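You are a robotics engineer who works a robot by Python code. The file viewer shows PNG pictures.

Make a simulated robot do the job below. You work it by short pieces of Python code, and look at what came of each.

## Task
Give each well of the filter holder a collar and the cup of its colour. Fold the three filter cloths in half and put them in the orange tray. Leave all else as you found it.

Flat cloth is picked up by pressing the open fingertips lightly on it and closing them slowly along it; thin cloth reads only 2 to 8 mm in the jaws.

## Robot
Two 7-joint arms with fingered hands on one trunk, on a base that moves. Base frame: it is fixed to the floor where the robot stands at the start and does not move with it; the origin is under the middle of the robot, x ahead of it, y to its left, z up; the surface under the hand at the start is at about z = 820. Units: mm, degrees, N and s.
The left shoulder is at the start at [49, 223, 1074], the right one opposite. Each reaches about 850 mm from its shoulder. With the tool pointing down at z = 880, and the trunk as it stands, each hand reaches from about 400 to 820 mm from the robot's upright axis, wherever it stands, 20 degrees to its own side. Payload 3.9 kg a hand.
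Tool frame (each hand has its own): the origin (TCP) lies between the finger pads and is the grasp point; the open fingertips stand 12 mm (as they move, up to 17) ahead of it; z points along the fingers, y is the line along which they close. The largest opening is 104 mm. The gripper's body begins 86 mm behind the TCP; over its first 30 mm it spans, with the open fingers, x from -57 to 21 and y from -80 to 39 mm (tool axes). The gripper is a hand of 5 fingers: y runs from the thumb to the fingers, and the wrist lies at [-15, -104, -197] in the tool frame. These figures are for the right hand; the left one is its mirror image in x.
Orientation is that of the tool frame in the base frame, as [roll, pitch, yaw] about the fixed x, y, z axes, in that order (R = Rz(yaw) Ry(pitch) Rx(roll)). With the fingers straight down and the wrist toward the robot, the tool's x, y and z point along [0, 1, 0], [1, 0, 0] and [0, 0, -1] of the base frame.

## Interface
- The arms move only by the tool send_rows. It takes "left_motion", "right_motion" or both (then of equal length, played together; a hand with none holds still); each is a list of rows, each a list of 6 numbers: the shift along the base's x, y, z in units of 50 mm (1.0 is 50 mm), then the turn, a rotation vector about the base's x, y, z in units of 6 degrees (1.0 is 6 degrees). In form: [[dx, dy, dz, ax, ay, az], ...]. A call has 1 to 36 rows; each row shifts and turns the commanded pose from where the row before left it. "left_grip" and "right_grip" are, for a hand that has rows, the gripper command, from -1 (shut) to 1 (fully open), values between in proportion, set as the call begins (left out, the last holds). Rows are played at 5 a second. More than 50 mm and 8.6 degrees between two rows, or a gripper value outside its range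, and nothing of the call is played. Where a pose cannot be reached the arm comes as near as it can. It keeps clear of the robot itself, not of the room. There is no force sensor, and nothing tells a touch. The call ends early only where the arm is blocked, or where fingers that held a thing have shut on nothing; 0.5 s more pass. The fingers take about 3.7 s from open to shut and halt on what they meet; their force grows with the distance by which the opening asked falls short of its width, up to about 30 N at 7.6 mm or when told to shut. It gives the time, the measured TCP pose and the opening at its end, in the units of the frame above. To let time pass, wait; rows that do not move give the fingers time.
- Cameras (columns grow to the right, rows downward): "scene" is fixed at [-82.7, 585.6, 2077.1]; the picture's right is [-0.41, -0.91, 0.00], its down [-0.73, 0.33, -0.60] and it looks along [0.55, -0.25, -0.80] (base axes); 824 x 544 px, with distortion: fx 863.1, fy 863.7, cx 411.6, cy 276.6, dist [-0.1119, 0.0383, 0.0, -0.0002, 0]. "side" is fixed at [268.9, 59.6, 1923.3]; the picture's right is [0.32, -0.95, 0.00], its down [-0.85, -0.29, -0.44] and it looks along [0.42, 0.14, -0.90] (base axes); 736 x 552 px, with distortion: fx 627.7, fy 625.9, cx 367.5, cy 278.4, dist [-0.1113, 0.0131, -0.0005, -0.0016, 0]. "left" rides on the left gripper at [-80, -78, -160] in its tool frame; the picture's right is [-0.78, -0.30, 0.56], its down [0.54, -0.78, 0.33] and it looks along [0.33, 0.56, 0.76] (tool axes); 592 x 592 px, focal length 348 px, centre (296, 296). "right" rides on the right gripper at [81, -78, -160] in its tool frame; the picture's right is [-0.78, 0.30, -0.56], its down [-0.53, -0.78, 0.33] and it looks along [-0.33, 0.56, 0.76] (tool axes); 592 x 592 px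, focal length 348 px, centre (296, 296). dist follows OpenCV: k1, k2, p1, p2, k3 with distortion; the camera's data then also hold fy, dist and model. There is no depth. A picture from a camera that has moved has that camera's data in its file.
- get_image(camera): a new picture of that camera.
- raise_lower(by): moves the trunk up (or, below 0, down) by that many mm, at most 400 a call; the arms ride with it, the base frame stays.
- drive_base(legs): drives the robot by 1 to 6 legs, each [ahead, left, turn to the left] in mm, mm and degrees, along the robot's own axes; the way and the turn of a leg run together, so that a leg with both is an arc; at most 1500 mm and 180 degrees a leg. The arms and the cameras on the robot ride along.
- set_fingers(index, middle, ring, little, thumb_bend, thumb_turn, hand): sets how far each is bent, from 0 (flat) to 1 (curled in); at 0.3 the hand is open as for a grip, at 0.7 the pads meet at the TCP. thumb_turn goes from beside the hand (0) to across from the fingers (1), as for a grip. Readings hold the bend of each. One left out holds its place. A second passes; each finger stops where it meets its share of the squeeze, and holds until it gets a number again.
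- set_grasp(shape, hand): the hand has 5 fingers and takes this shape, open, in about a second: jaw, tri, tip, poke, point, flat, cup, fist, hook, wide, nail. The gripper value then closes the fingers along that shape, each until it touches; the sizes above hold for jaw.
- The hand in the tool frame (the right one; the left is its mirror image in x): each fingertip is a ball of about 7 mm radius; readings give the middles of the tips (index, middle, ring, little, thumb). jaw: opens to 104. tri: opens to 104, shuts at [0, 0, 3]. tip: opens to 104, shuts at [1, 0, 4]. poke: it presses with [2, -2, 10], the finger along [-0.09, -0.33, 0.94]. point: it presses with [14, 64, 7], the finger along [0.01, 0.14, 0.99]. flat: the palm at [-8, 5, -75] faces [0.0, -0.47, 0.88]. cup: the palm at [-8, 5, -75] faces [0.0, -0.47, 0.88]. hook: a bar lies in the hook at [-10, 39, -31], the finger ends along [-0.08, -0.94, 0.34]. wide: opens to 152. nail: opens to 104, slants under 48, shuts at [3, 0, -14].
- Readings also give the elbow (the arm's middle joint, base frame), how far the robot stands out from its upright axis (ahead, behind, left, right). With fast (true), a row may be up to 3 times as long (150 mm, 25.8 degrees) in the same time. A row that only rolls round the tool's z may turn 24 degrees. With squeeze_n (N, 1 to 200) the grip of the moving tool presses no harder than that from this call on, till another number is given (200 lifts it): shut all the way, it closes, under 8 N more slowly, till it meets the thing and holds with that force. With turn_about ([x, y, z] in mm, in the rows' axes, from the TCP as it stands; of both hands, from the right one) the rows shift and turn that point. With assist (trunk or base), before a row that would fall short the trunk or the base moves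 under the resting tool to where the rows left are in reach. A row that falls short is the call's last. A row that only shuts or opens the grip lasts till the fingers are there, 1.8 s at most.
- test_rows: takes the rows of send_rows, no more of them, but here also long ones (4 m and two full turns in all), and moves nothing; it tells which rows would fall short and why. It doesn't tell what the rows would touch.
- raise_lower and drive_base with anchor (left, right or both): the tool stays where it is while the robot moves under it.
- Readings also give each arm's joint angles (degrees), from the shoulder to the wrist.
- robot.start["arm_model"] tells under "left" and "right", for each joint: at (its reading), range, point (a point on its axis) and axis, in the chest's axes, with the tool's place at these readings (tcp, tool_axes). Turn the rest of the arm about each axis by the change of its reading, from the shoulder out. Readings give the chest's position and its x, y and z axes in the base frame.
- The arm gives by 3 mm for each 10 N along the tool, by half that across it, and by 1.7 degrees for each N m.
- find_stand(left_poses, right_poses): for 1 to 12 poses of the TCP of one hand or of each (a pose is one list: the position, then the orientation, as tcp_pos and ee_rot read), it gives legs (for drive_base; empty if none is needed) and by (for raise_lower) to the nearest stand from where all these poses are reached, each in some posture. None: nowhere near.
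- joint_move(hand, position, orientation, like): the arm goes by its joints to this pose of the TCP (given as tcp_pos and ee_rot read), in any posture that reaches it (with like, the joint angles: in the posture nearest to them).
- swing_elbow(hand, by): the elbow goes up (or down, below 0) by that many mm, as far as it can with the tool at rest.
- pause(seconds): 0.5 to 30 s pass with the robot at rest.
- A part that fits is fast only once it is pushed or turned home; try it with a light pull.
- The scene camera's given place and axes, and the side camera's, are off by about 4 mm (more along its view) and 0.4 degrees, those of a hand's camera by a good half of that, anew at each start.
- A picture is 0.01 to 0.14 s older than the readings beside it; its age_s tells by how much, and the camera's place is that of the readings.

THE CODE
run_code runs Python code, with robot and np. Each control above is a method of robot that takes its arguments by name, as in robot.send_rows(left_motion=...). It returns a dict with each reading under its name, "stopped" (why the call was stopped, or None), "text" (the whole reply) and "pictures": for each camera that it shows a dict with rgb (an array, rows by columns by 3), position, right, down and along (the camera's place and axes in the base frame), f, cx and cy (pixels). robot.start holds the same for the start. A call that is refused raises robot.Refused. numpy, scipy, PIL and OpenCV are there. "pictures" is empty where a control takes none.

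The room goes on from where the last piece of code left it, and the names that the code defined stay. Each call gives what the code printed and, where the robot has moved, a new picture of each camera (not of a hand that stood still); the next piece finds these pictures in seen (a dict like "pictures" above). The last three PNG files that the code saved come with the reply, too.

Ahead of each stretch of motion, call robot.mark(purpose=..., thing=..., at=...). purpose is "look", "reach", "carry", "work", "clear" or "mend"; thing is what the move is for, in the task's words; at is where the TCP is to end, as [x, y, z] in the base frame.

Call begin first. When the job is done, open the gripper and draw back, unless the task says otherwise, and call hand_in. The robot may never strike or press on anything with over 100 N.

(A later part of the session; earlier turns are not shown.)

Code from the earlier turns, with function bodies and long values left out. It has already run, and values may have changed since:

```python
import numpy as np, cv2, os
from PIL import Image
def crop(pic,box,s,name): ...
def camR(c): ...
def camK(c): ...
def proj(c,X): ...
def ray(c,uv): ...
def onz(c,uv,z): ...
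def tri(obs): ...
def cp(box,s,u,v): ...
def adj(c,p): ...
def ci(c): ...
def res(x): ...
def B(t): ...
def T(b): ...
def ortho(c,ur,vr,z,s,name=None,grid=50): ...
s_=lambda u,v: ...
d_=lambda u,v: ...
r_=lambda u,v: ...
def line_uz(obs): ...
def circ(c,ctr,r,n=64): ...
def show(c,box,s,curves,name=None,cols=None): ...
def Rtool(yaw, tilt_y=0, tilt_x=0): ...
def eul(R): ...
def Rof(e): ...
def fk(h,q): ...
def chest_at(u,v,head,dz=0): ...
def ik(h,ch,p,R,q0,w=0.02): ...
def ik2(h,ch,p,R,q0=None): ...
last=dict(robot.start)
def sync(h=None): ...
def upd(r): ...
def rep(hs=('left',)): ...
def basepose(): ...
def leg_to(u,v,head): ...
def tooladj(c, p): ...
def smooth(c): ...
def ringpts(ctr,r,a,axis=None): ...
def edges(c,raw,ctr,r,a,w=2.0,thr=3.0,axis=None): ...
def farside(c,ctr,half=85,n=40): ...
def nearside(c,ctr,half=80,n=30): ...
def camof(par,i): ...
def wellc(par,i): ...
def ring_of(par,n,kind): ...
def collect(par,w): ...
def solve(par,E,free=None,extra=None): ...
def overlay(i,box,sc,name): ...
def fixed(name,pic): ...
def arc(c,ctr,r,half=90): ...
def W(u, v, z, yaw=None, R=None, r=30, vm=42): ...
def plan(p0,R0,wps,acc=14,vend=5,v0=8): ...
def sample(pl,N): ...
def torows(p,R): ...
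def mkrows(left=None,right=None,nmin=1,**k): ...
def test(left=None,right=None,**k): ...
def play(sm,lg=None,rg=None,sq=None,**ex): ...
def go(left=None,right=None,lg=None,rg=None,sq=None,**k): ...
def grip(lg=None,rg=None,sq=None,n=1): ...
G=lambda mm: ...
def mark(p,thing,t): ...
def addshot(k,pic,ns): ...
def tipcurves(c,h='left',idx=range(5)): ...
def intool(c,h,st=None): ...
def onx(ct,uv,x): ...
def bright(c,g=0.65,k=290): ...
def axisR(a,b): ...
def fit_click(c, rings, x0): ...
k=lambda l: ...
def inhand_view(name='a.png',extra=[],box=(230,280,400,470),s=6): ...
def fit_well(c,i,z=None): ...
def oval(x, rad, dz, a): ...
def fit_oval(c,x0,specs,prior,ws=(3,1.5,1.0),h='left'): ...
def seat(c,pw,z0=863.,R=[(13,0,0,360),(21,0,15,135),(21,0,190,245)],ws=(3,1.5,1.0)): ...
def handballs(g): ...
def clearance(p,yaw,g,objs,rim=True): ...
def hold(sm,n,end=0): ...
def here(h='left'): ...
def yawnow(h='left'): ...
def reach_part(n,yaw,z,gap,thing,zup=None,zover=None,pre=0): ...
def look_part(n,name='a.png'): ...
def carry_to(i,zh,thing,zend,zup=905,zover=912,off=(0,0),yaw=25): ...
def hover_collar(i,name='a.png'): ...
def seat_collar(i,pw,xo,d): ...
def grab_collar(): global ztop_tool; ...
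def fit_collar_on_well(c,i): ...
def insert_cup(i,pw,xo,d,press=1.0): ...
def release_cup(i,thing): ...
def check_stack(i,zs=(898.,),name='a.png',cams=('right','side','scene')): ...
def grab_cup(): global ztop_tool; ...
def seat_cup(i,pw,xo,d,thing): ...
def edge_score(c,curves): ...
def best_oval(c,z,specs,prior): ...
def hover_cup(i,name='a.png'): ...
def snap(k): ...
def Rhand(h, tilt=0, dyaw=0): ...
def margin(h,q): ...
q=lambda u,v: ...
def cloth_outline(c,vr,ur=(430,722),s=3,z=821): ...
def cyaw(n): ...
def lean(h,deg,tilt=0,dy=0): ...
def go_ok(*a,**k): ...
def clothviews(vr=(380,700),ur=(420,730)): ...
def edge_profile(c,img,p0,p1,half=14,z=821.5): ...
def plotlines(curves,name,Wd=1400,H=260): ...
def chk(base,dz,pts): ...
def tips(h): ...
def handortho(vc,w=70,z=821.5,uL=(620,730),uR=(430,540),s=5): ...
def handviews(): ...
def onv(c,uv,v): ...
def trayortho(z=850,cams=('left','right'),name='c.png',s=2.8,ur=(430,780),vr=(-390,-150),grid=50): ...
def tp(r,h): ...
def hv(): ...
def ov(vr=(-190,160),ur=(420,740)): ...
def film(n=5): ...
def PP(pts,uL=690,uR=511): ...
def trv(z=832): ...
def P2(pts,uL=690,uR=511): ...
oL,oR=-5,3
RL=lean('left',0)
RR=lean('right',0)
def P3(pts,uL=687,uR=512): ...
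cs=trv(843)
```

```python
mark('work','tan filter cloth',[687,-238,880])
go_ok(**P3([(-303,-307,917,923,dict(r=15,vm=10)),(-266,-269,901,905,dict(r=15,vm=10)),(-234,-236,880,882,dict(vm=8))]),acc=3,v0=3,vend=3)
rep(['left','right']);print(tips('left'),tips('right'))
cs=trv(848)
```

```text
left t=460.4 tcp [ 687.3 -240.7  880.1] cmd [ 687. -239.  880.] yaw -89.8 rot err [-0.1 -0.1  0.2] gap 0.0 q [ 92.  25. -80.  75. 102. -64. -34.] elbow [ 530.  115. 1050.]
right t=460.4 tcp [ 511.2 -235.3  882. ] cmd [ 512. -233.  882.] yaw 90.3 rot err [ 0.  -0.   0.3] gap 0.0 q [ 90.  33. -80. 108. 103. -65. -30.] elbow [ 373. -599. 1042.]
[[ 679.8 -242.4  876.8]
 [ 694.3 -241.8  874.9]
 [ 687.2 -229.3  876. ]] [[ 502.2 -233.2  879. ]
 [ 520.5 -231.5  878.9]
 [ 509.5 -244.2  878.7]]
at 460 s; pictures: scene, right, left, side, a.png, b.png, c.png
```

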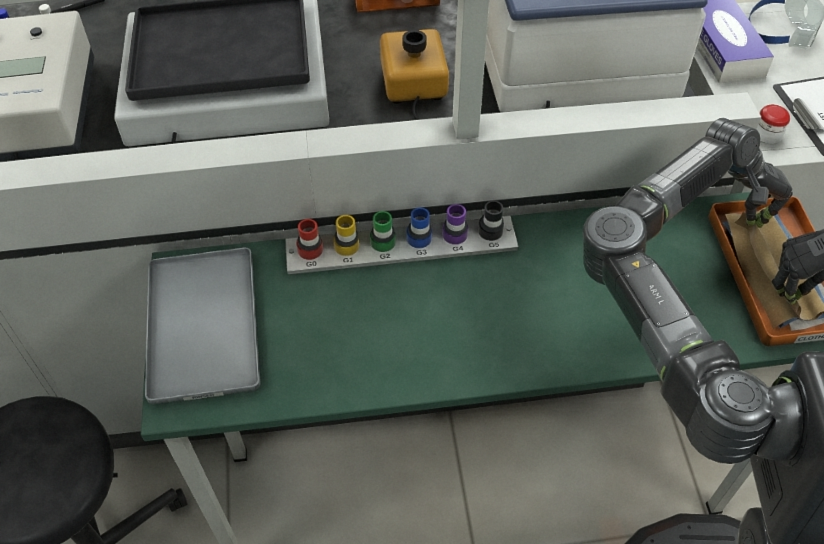

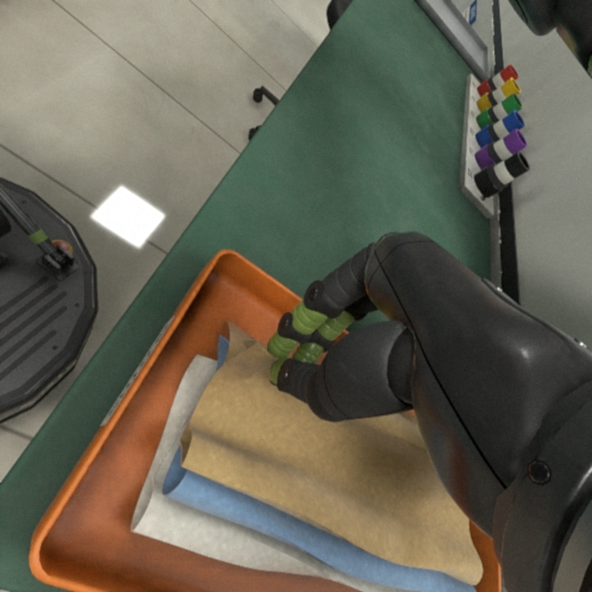

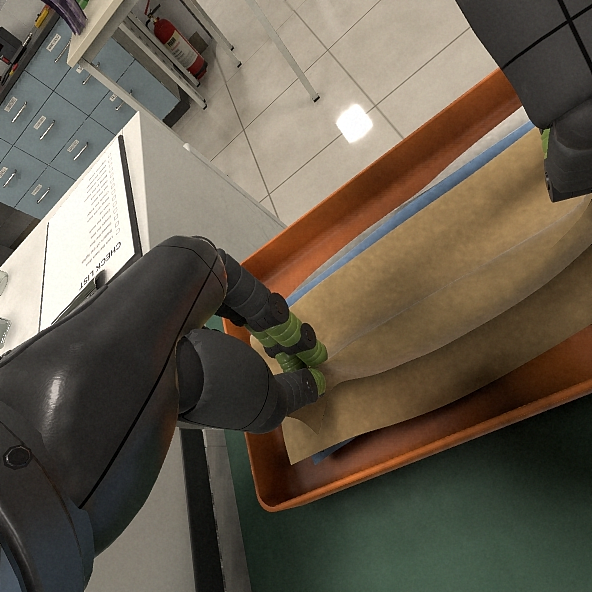

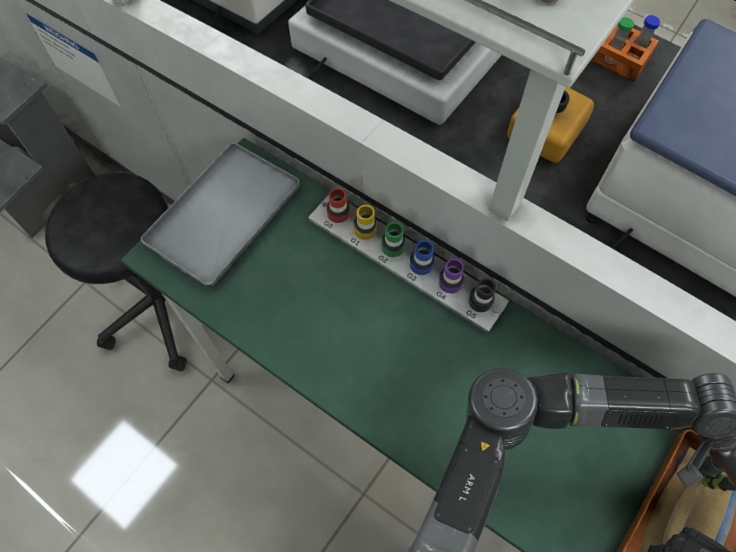

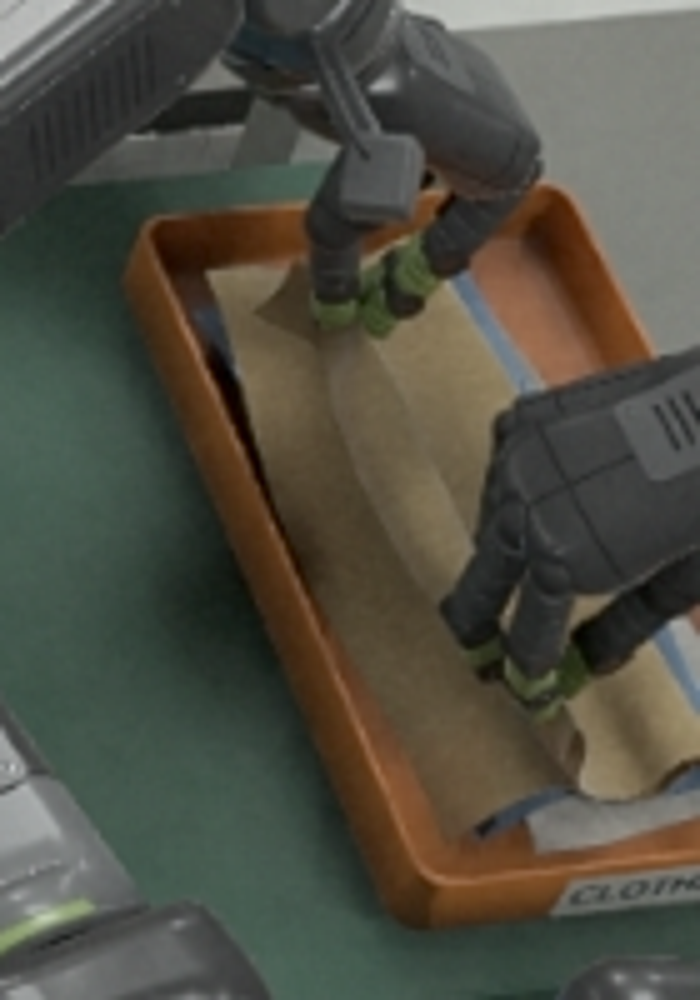

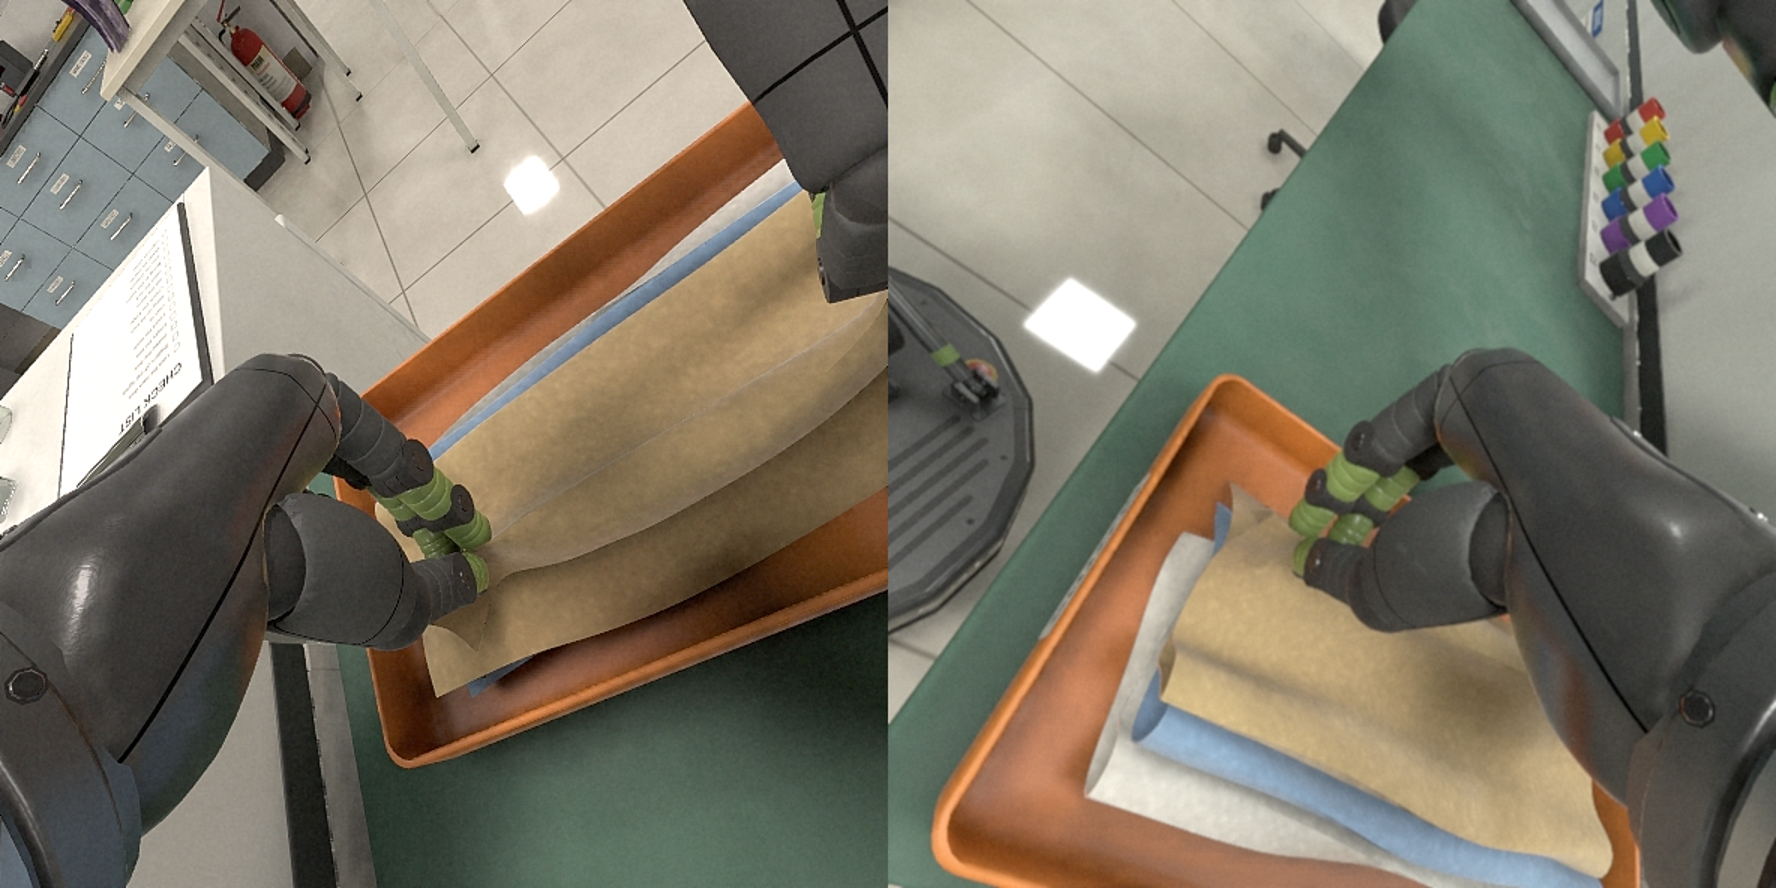

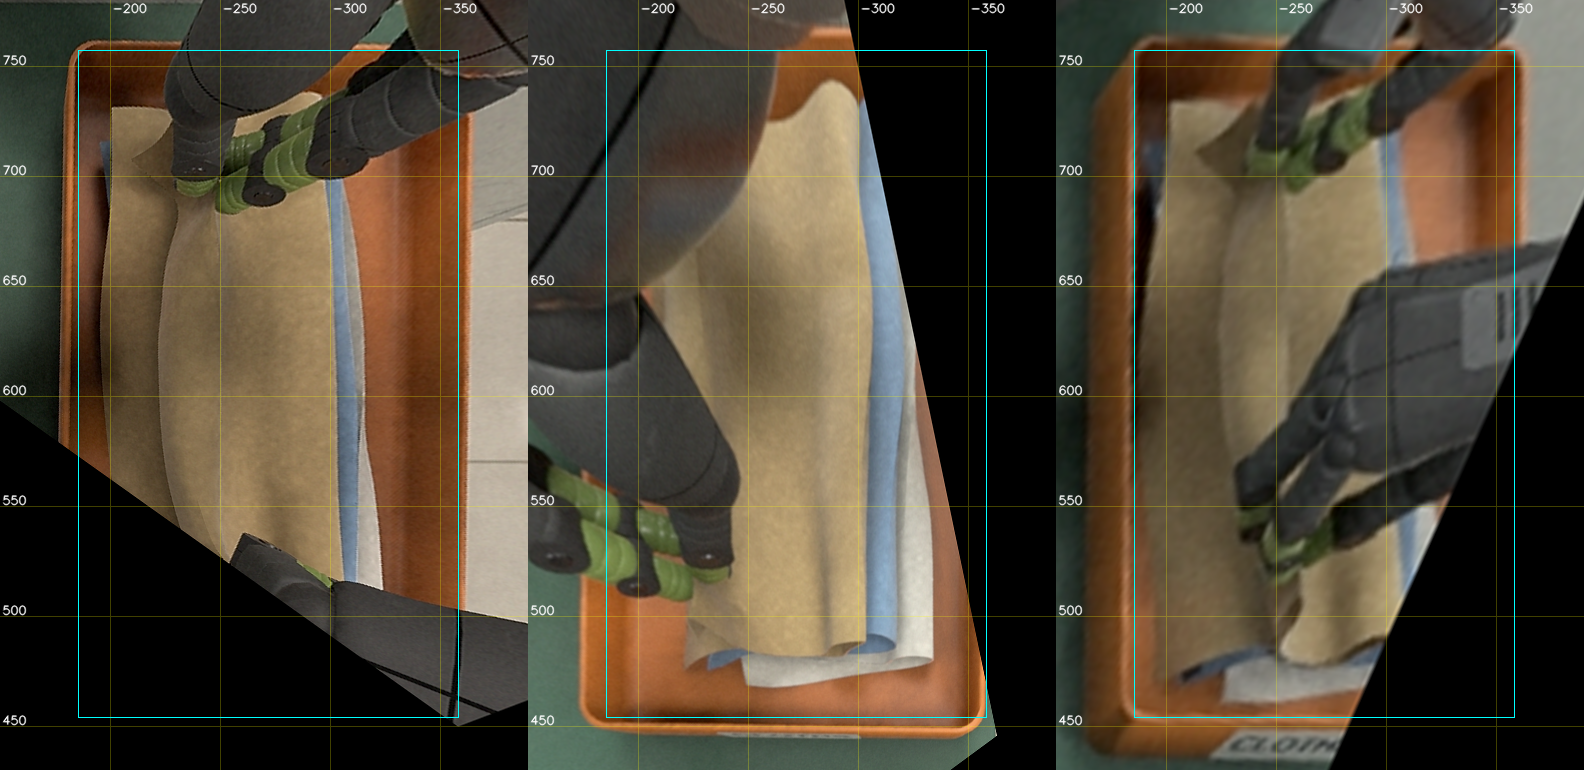

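```python
mark('work','tan filter cloth',[687,-234,864])
go_ok(**P3([(-227,-229,875,877,dict(r=3,vm=5)),(-229,-231,864,866,dict(vm=5))]),acc=3,v0=3,vend=2)
rep(['left','right']);print(tips('left'),tips('right'))
cs=trv(848)
```

```text
left t=461.8 tcp [ 686.9 -235.3  864.2] cmd [ 687. -234.  864.] yaw -89.8 rot err [-0.1 -0.1  0.2] gap 0.0 q [ 91.  26. -82.  76. 103. -62. -35.] elbow [ 529.  121. 1046.]
right t=461.8 tcp [ 510.8 -230.   865.9] cmd [ 512. -228.  866.] yaw 90.4 rot err [-0.   0.   0.4] gap 0.0 q [ 88.  33. -81. 108. 101. -63. -29.] elbow [ 374. -596. 1033.]
[[ 679.4 -237.   860.9]
 [ 693.9 -236.3  859. ]
 [ 686.8 -223.9  860.1]] [[ 501.8 -227.9  862.9]
 [ 520.  -226.2  862.8]
 [ 509.  -238.9  862.6]]
at 462 s; pictures: scene, right, left, side, a.png, b.png, c.png
```

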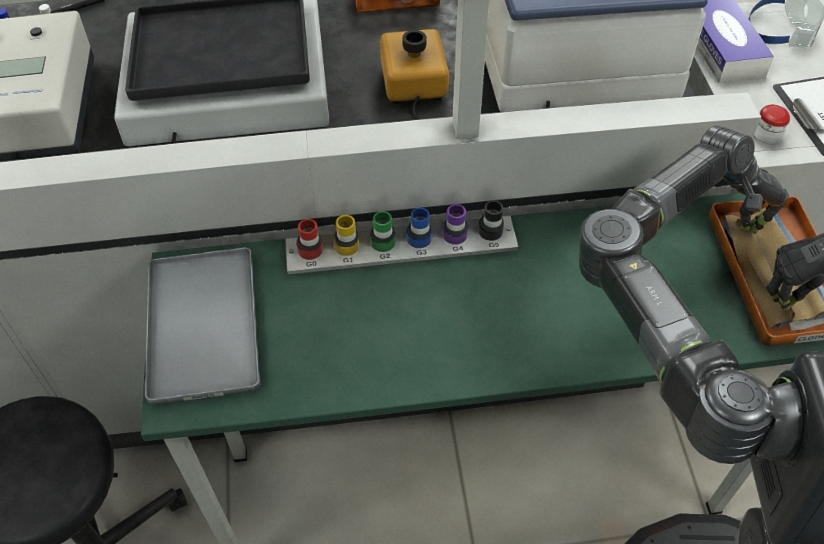

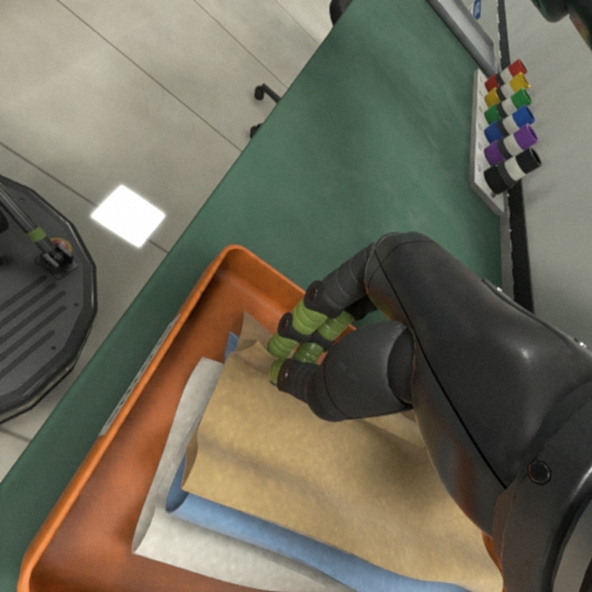

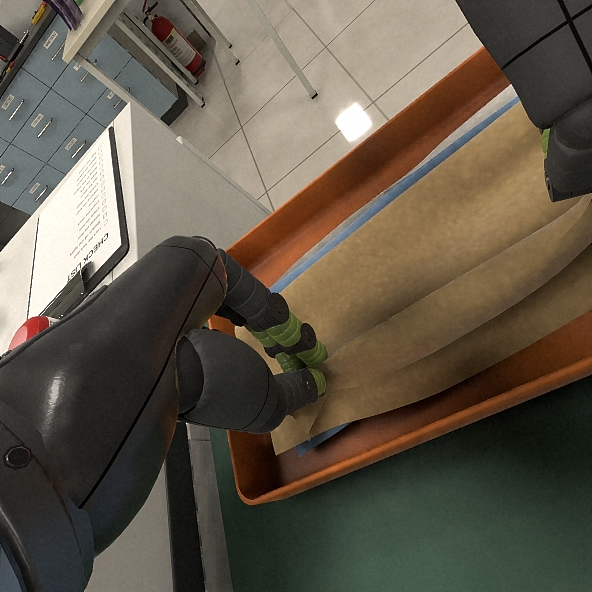

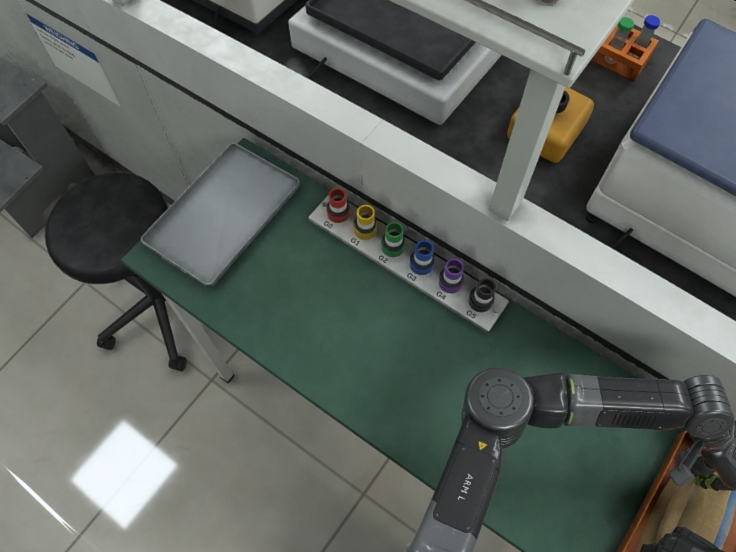

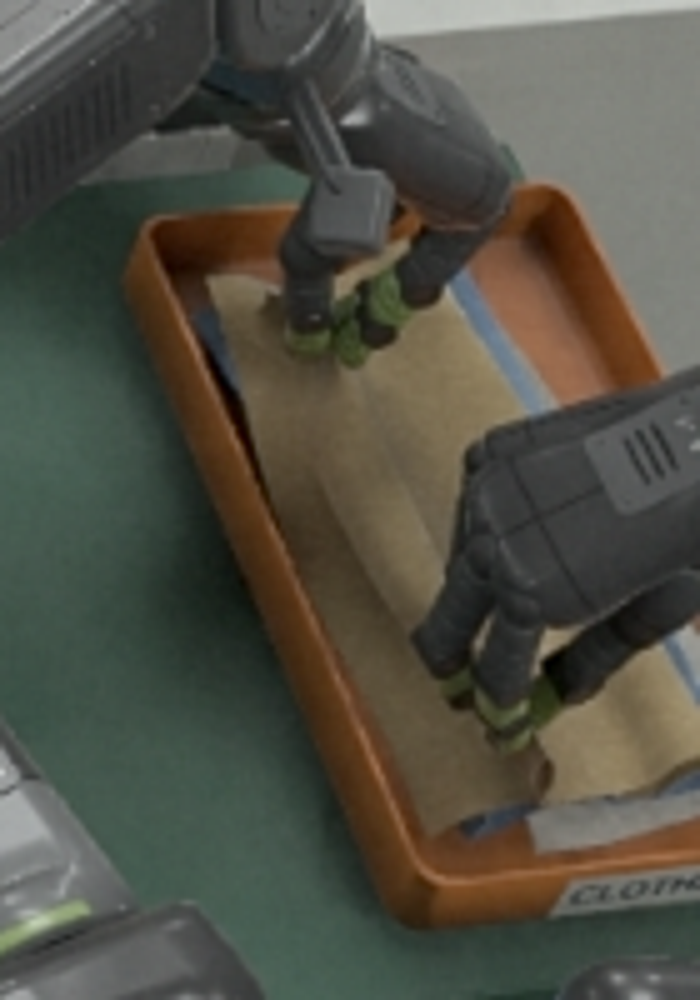

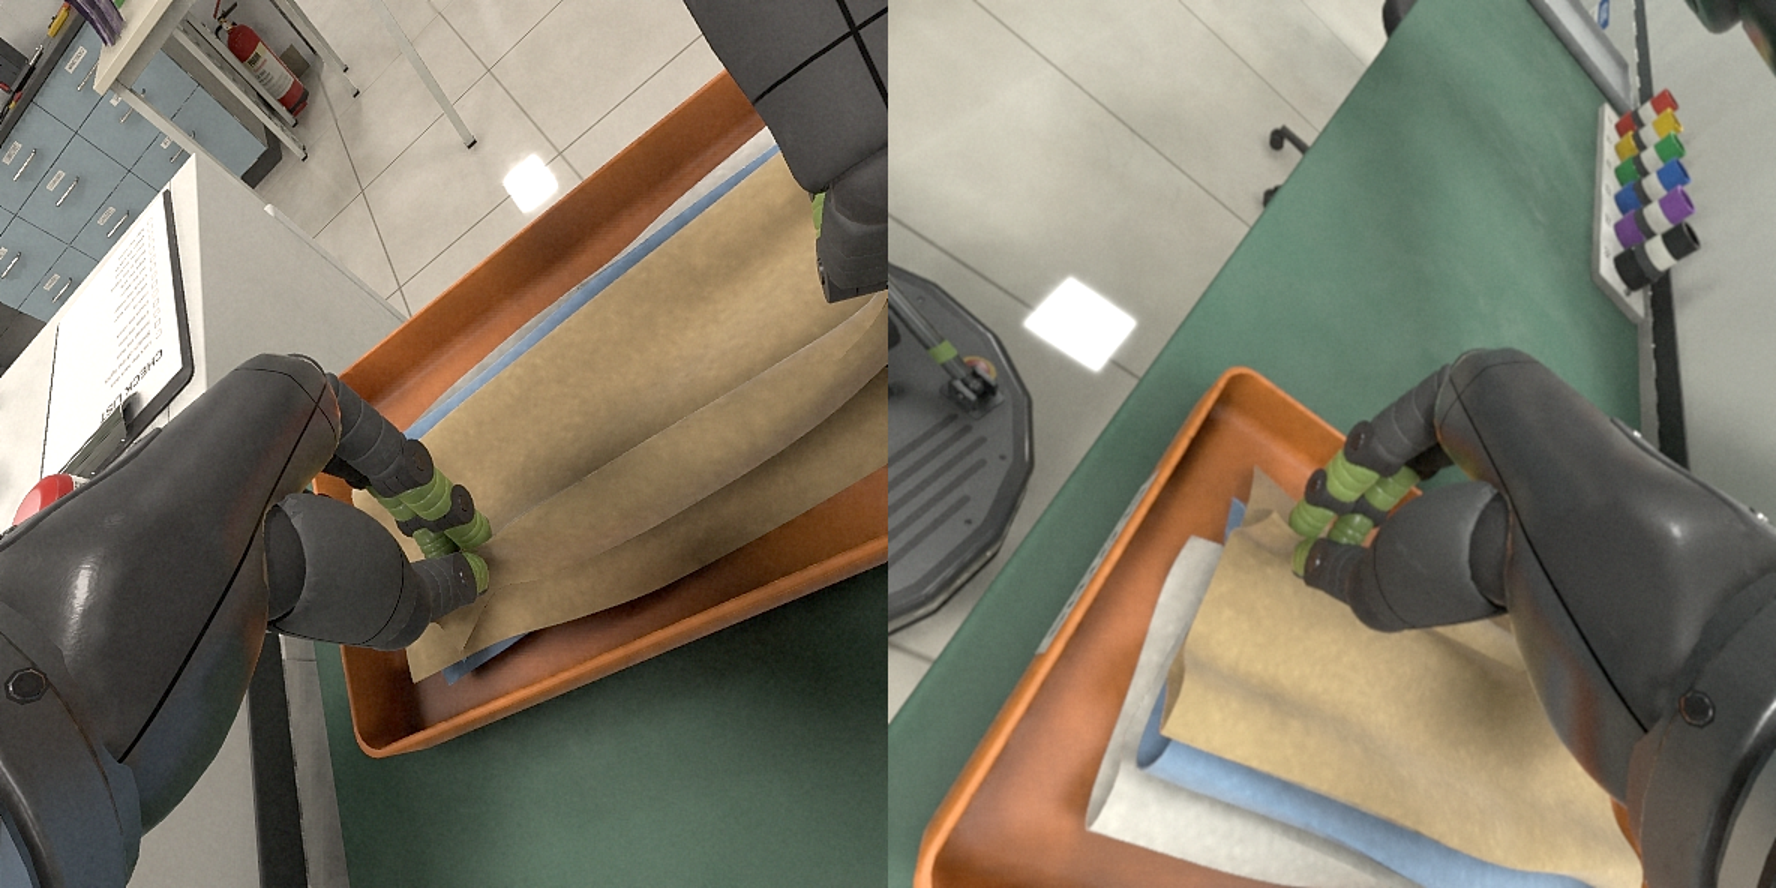

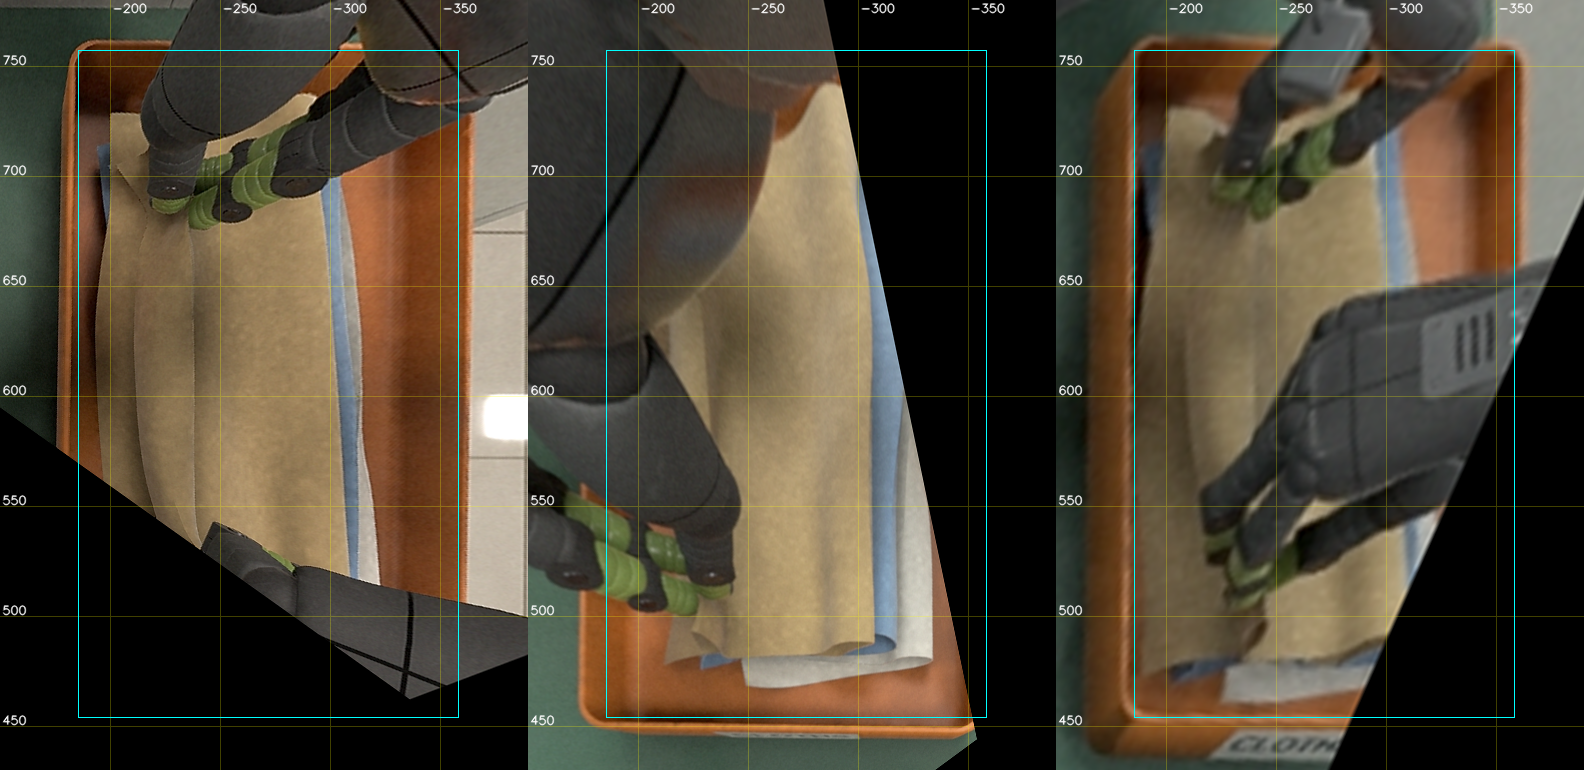

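```python
mark('clear','tan filter cloth',[687,-225,920])
grip(lg=G(30),rg=G(30),sq=13,n=1)
go_ok(**P3([(-227,-228,878,880,dict(r=5,vm=6)),(-220,-220,920,920,dict(vm=16))]),lg=G(45),rg=G(45),acc=5,v0=3)
rep(['left','right']);print(tips('left'),tips('right'))
cs=trv(848)
```

```text
left t=464.7 tcp [ 687.  -226.3  920. ] cmd [ 687. -225.  920.] yaw -89.8 rot err [-0.1 -0.1  0.2] gap 44.3 q [ 96.  27. -79.  76. 105. -68. -33.] elbow [ 529.  125. 1071.]
right t=464.7 tcp [ 511.2 -219.1  920.3] cmd [ 512. -217.  920.] yaw 90.3 rot err [0.  0.1 0.3] gap 44.5 q [ 94.  30. -78. 108. 106. -67. -26.] elbow [ 385. -587. 1063.]
[[ 677.8 -256.1  916.7]
 [ 696.4 -256.4  916.2]
 [ 687.1 -195.6  917. ]] [[ 503.2 -190.   916.3]
 [ 519.6 -190.3  916.9]
 [ 511.7 -248.4  917.4]]
at 465 s; pictures: scene, right, left, side, a.png, b.png, c.png
```

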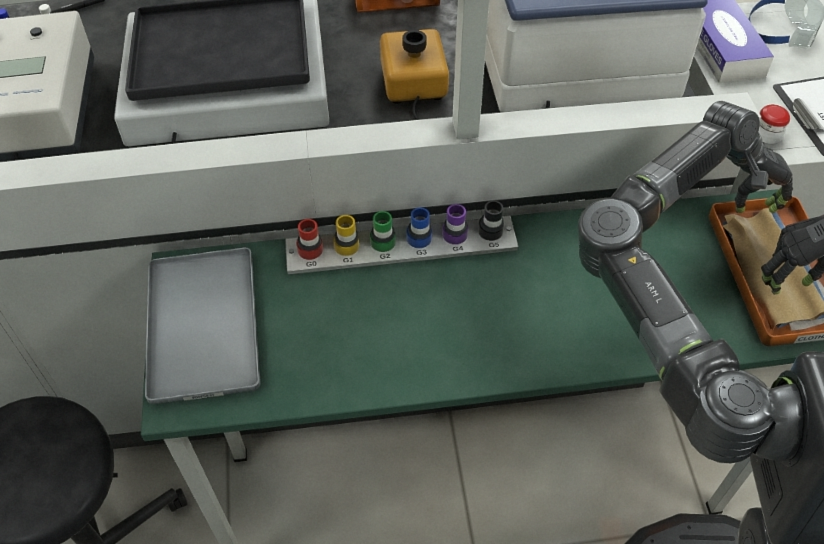

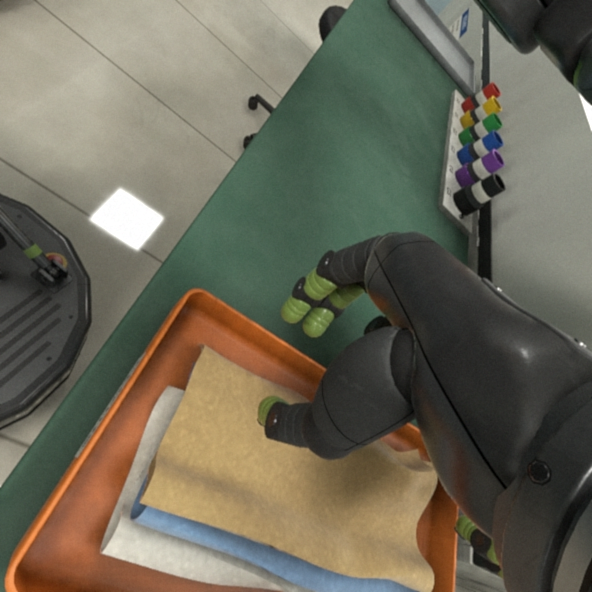

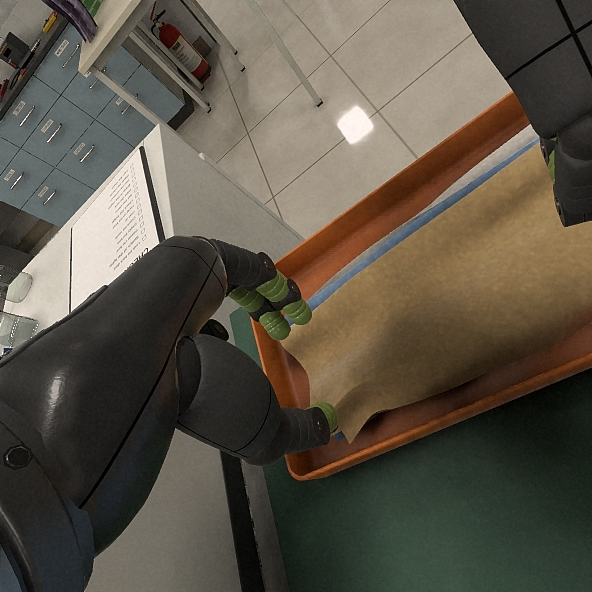

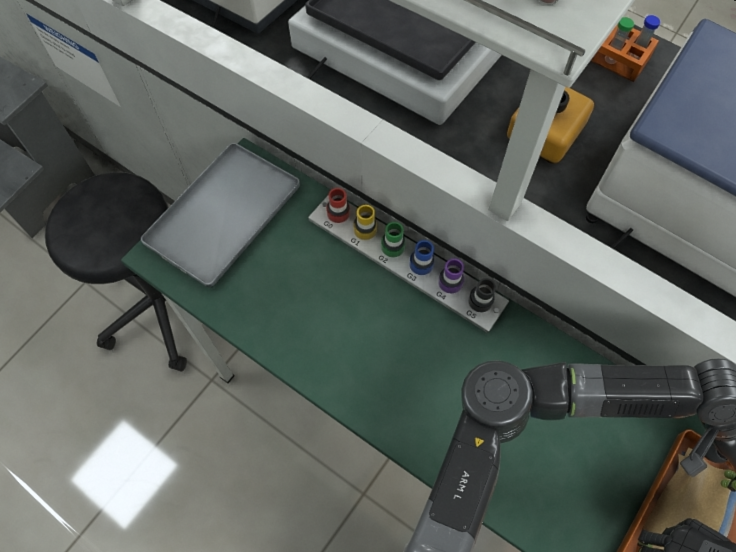

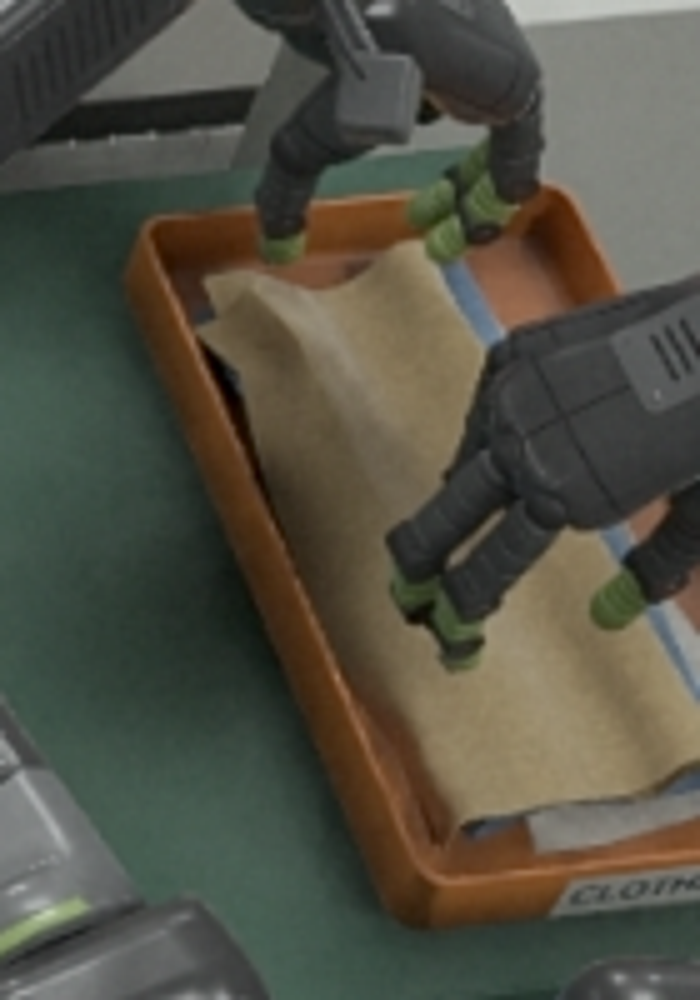

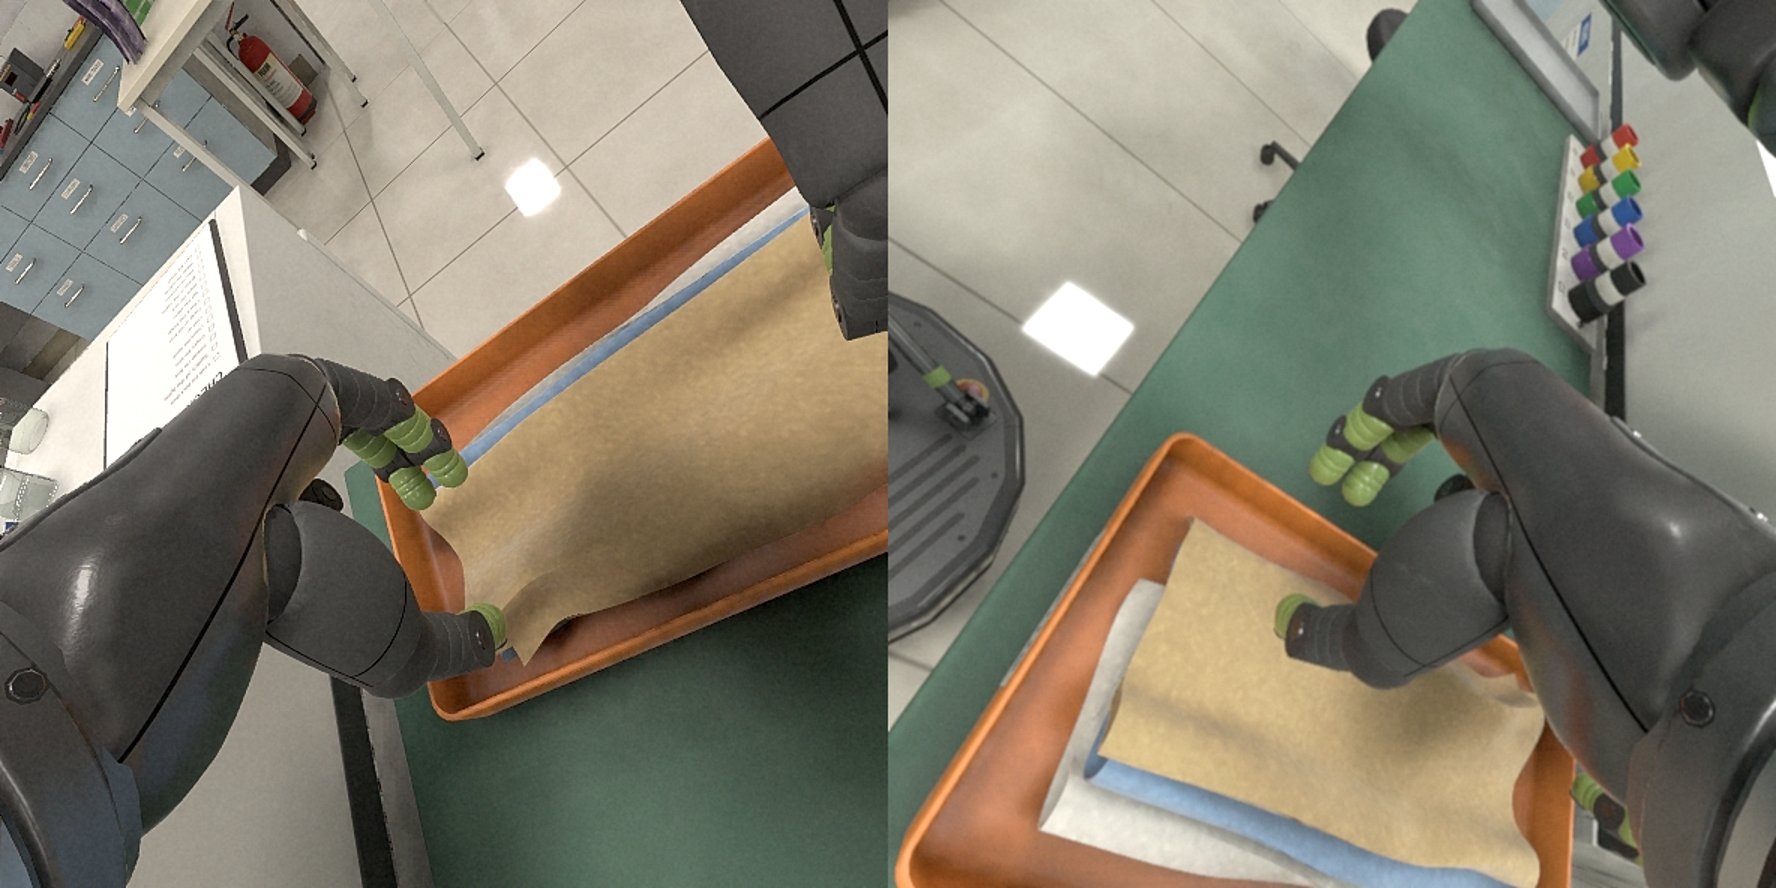

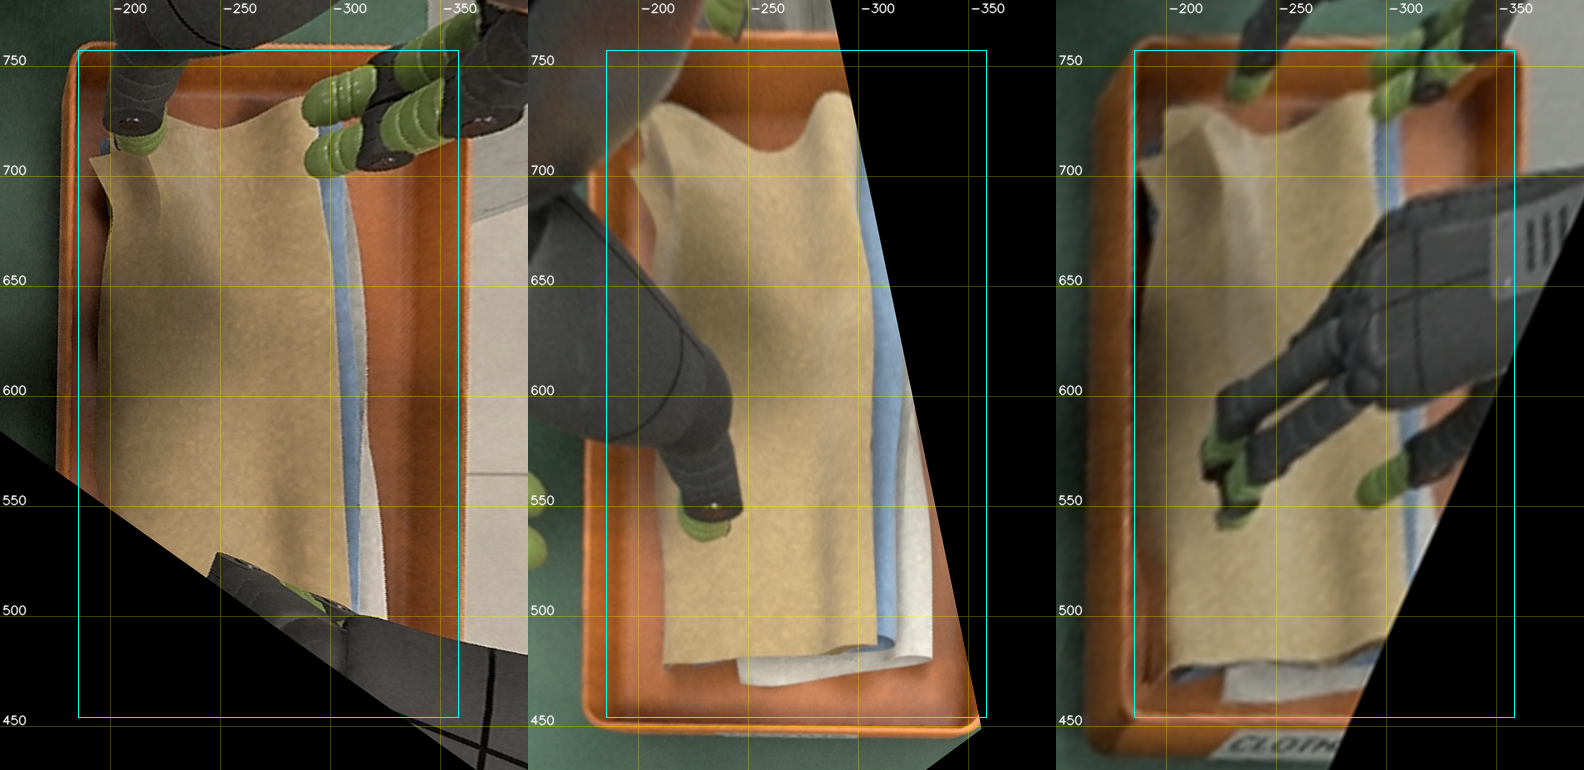

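```python
mark('clear','filter cloths',[650,-90,1030])
sm=mkrows(left=[W(680,-200,985,r=40),W(650,-90,1030)],right=[W(506,-200,985,r=40),W(476,-110,1030)])
t=robot.test_rows(**{h+'_motion':torows(*s) for h,s in sm.items()});print(t['text'][:30])
if t['text'].startswith('every'): play(sm,lg=1,rg=1)
upd(robot.pause(seconds=1.0))
rep(['left','right'])
cs={k:snap(k) for k in ('scene','side','left','right')}
crop(bright(cs['scene'],0.85,230),(275,190,530,285),6,'a.png')
trayortho(845,cams=('left','right','scene'),s=2.2)
s0=robot.start['pictures']
Image.fromarray(np.vstack([np.hstack([s0['scene']['rgb'],cs['scene']['rgb']]),np.hstack([np.pad(s0['side']['rgb'],((0,0),(0,88),(0,0))),np.pad(cs['side']['rgb'],((0,0),(0,88),(0,0)))])])).save('b.png')
```

```text
every row is in reach
left fin
left t=468.3 tcp [ 649.5  -91.2 1029.6] cmd [ 650.  -90. 1030.] yaw -89.8 rot err [-0.1 -0.1  0.2] gap 98.2 q [105.  46. -73.  89. 115. -81. -33.] elbow [ 483.  229. 1112.]
right t=468.3 tcp [ 475.3 -111.8 1030.3] cmd [ 476. -110. 1030.] yaw 90.3 rot err [0.  0.1 0.3] gap 98.3 q [108.  13. -73. 102. 110. -70.  -9.] elbow [ 427. -500. 1140.]
at 468 s; pictures: scene, right, left, side, a.png, c.png, b.png
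```

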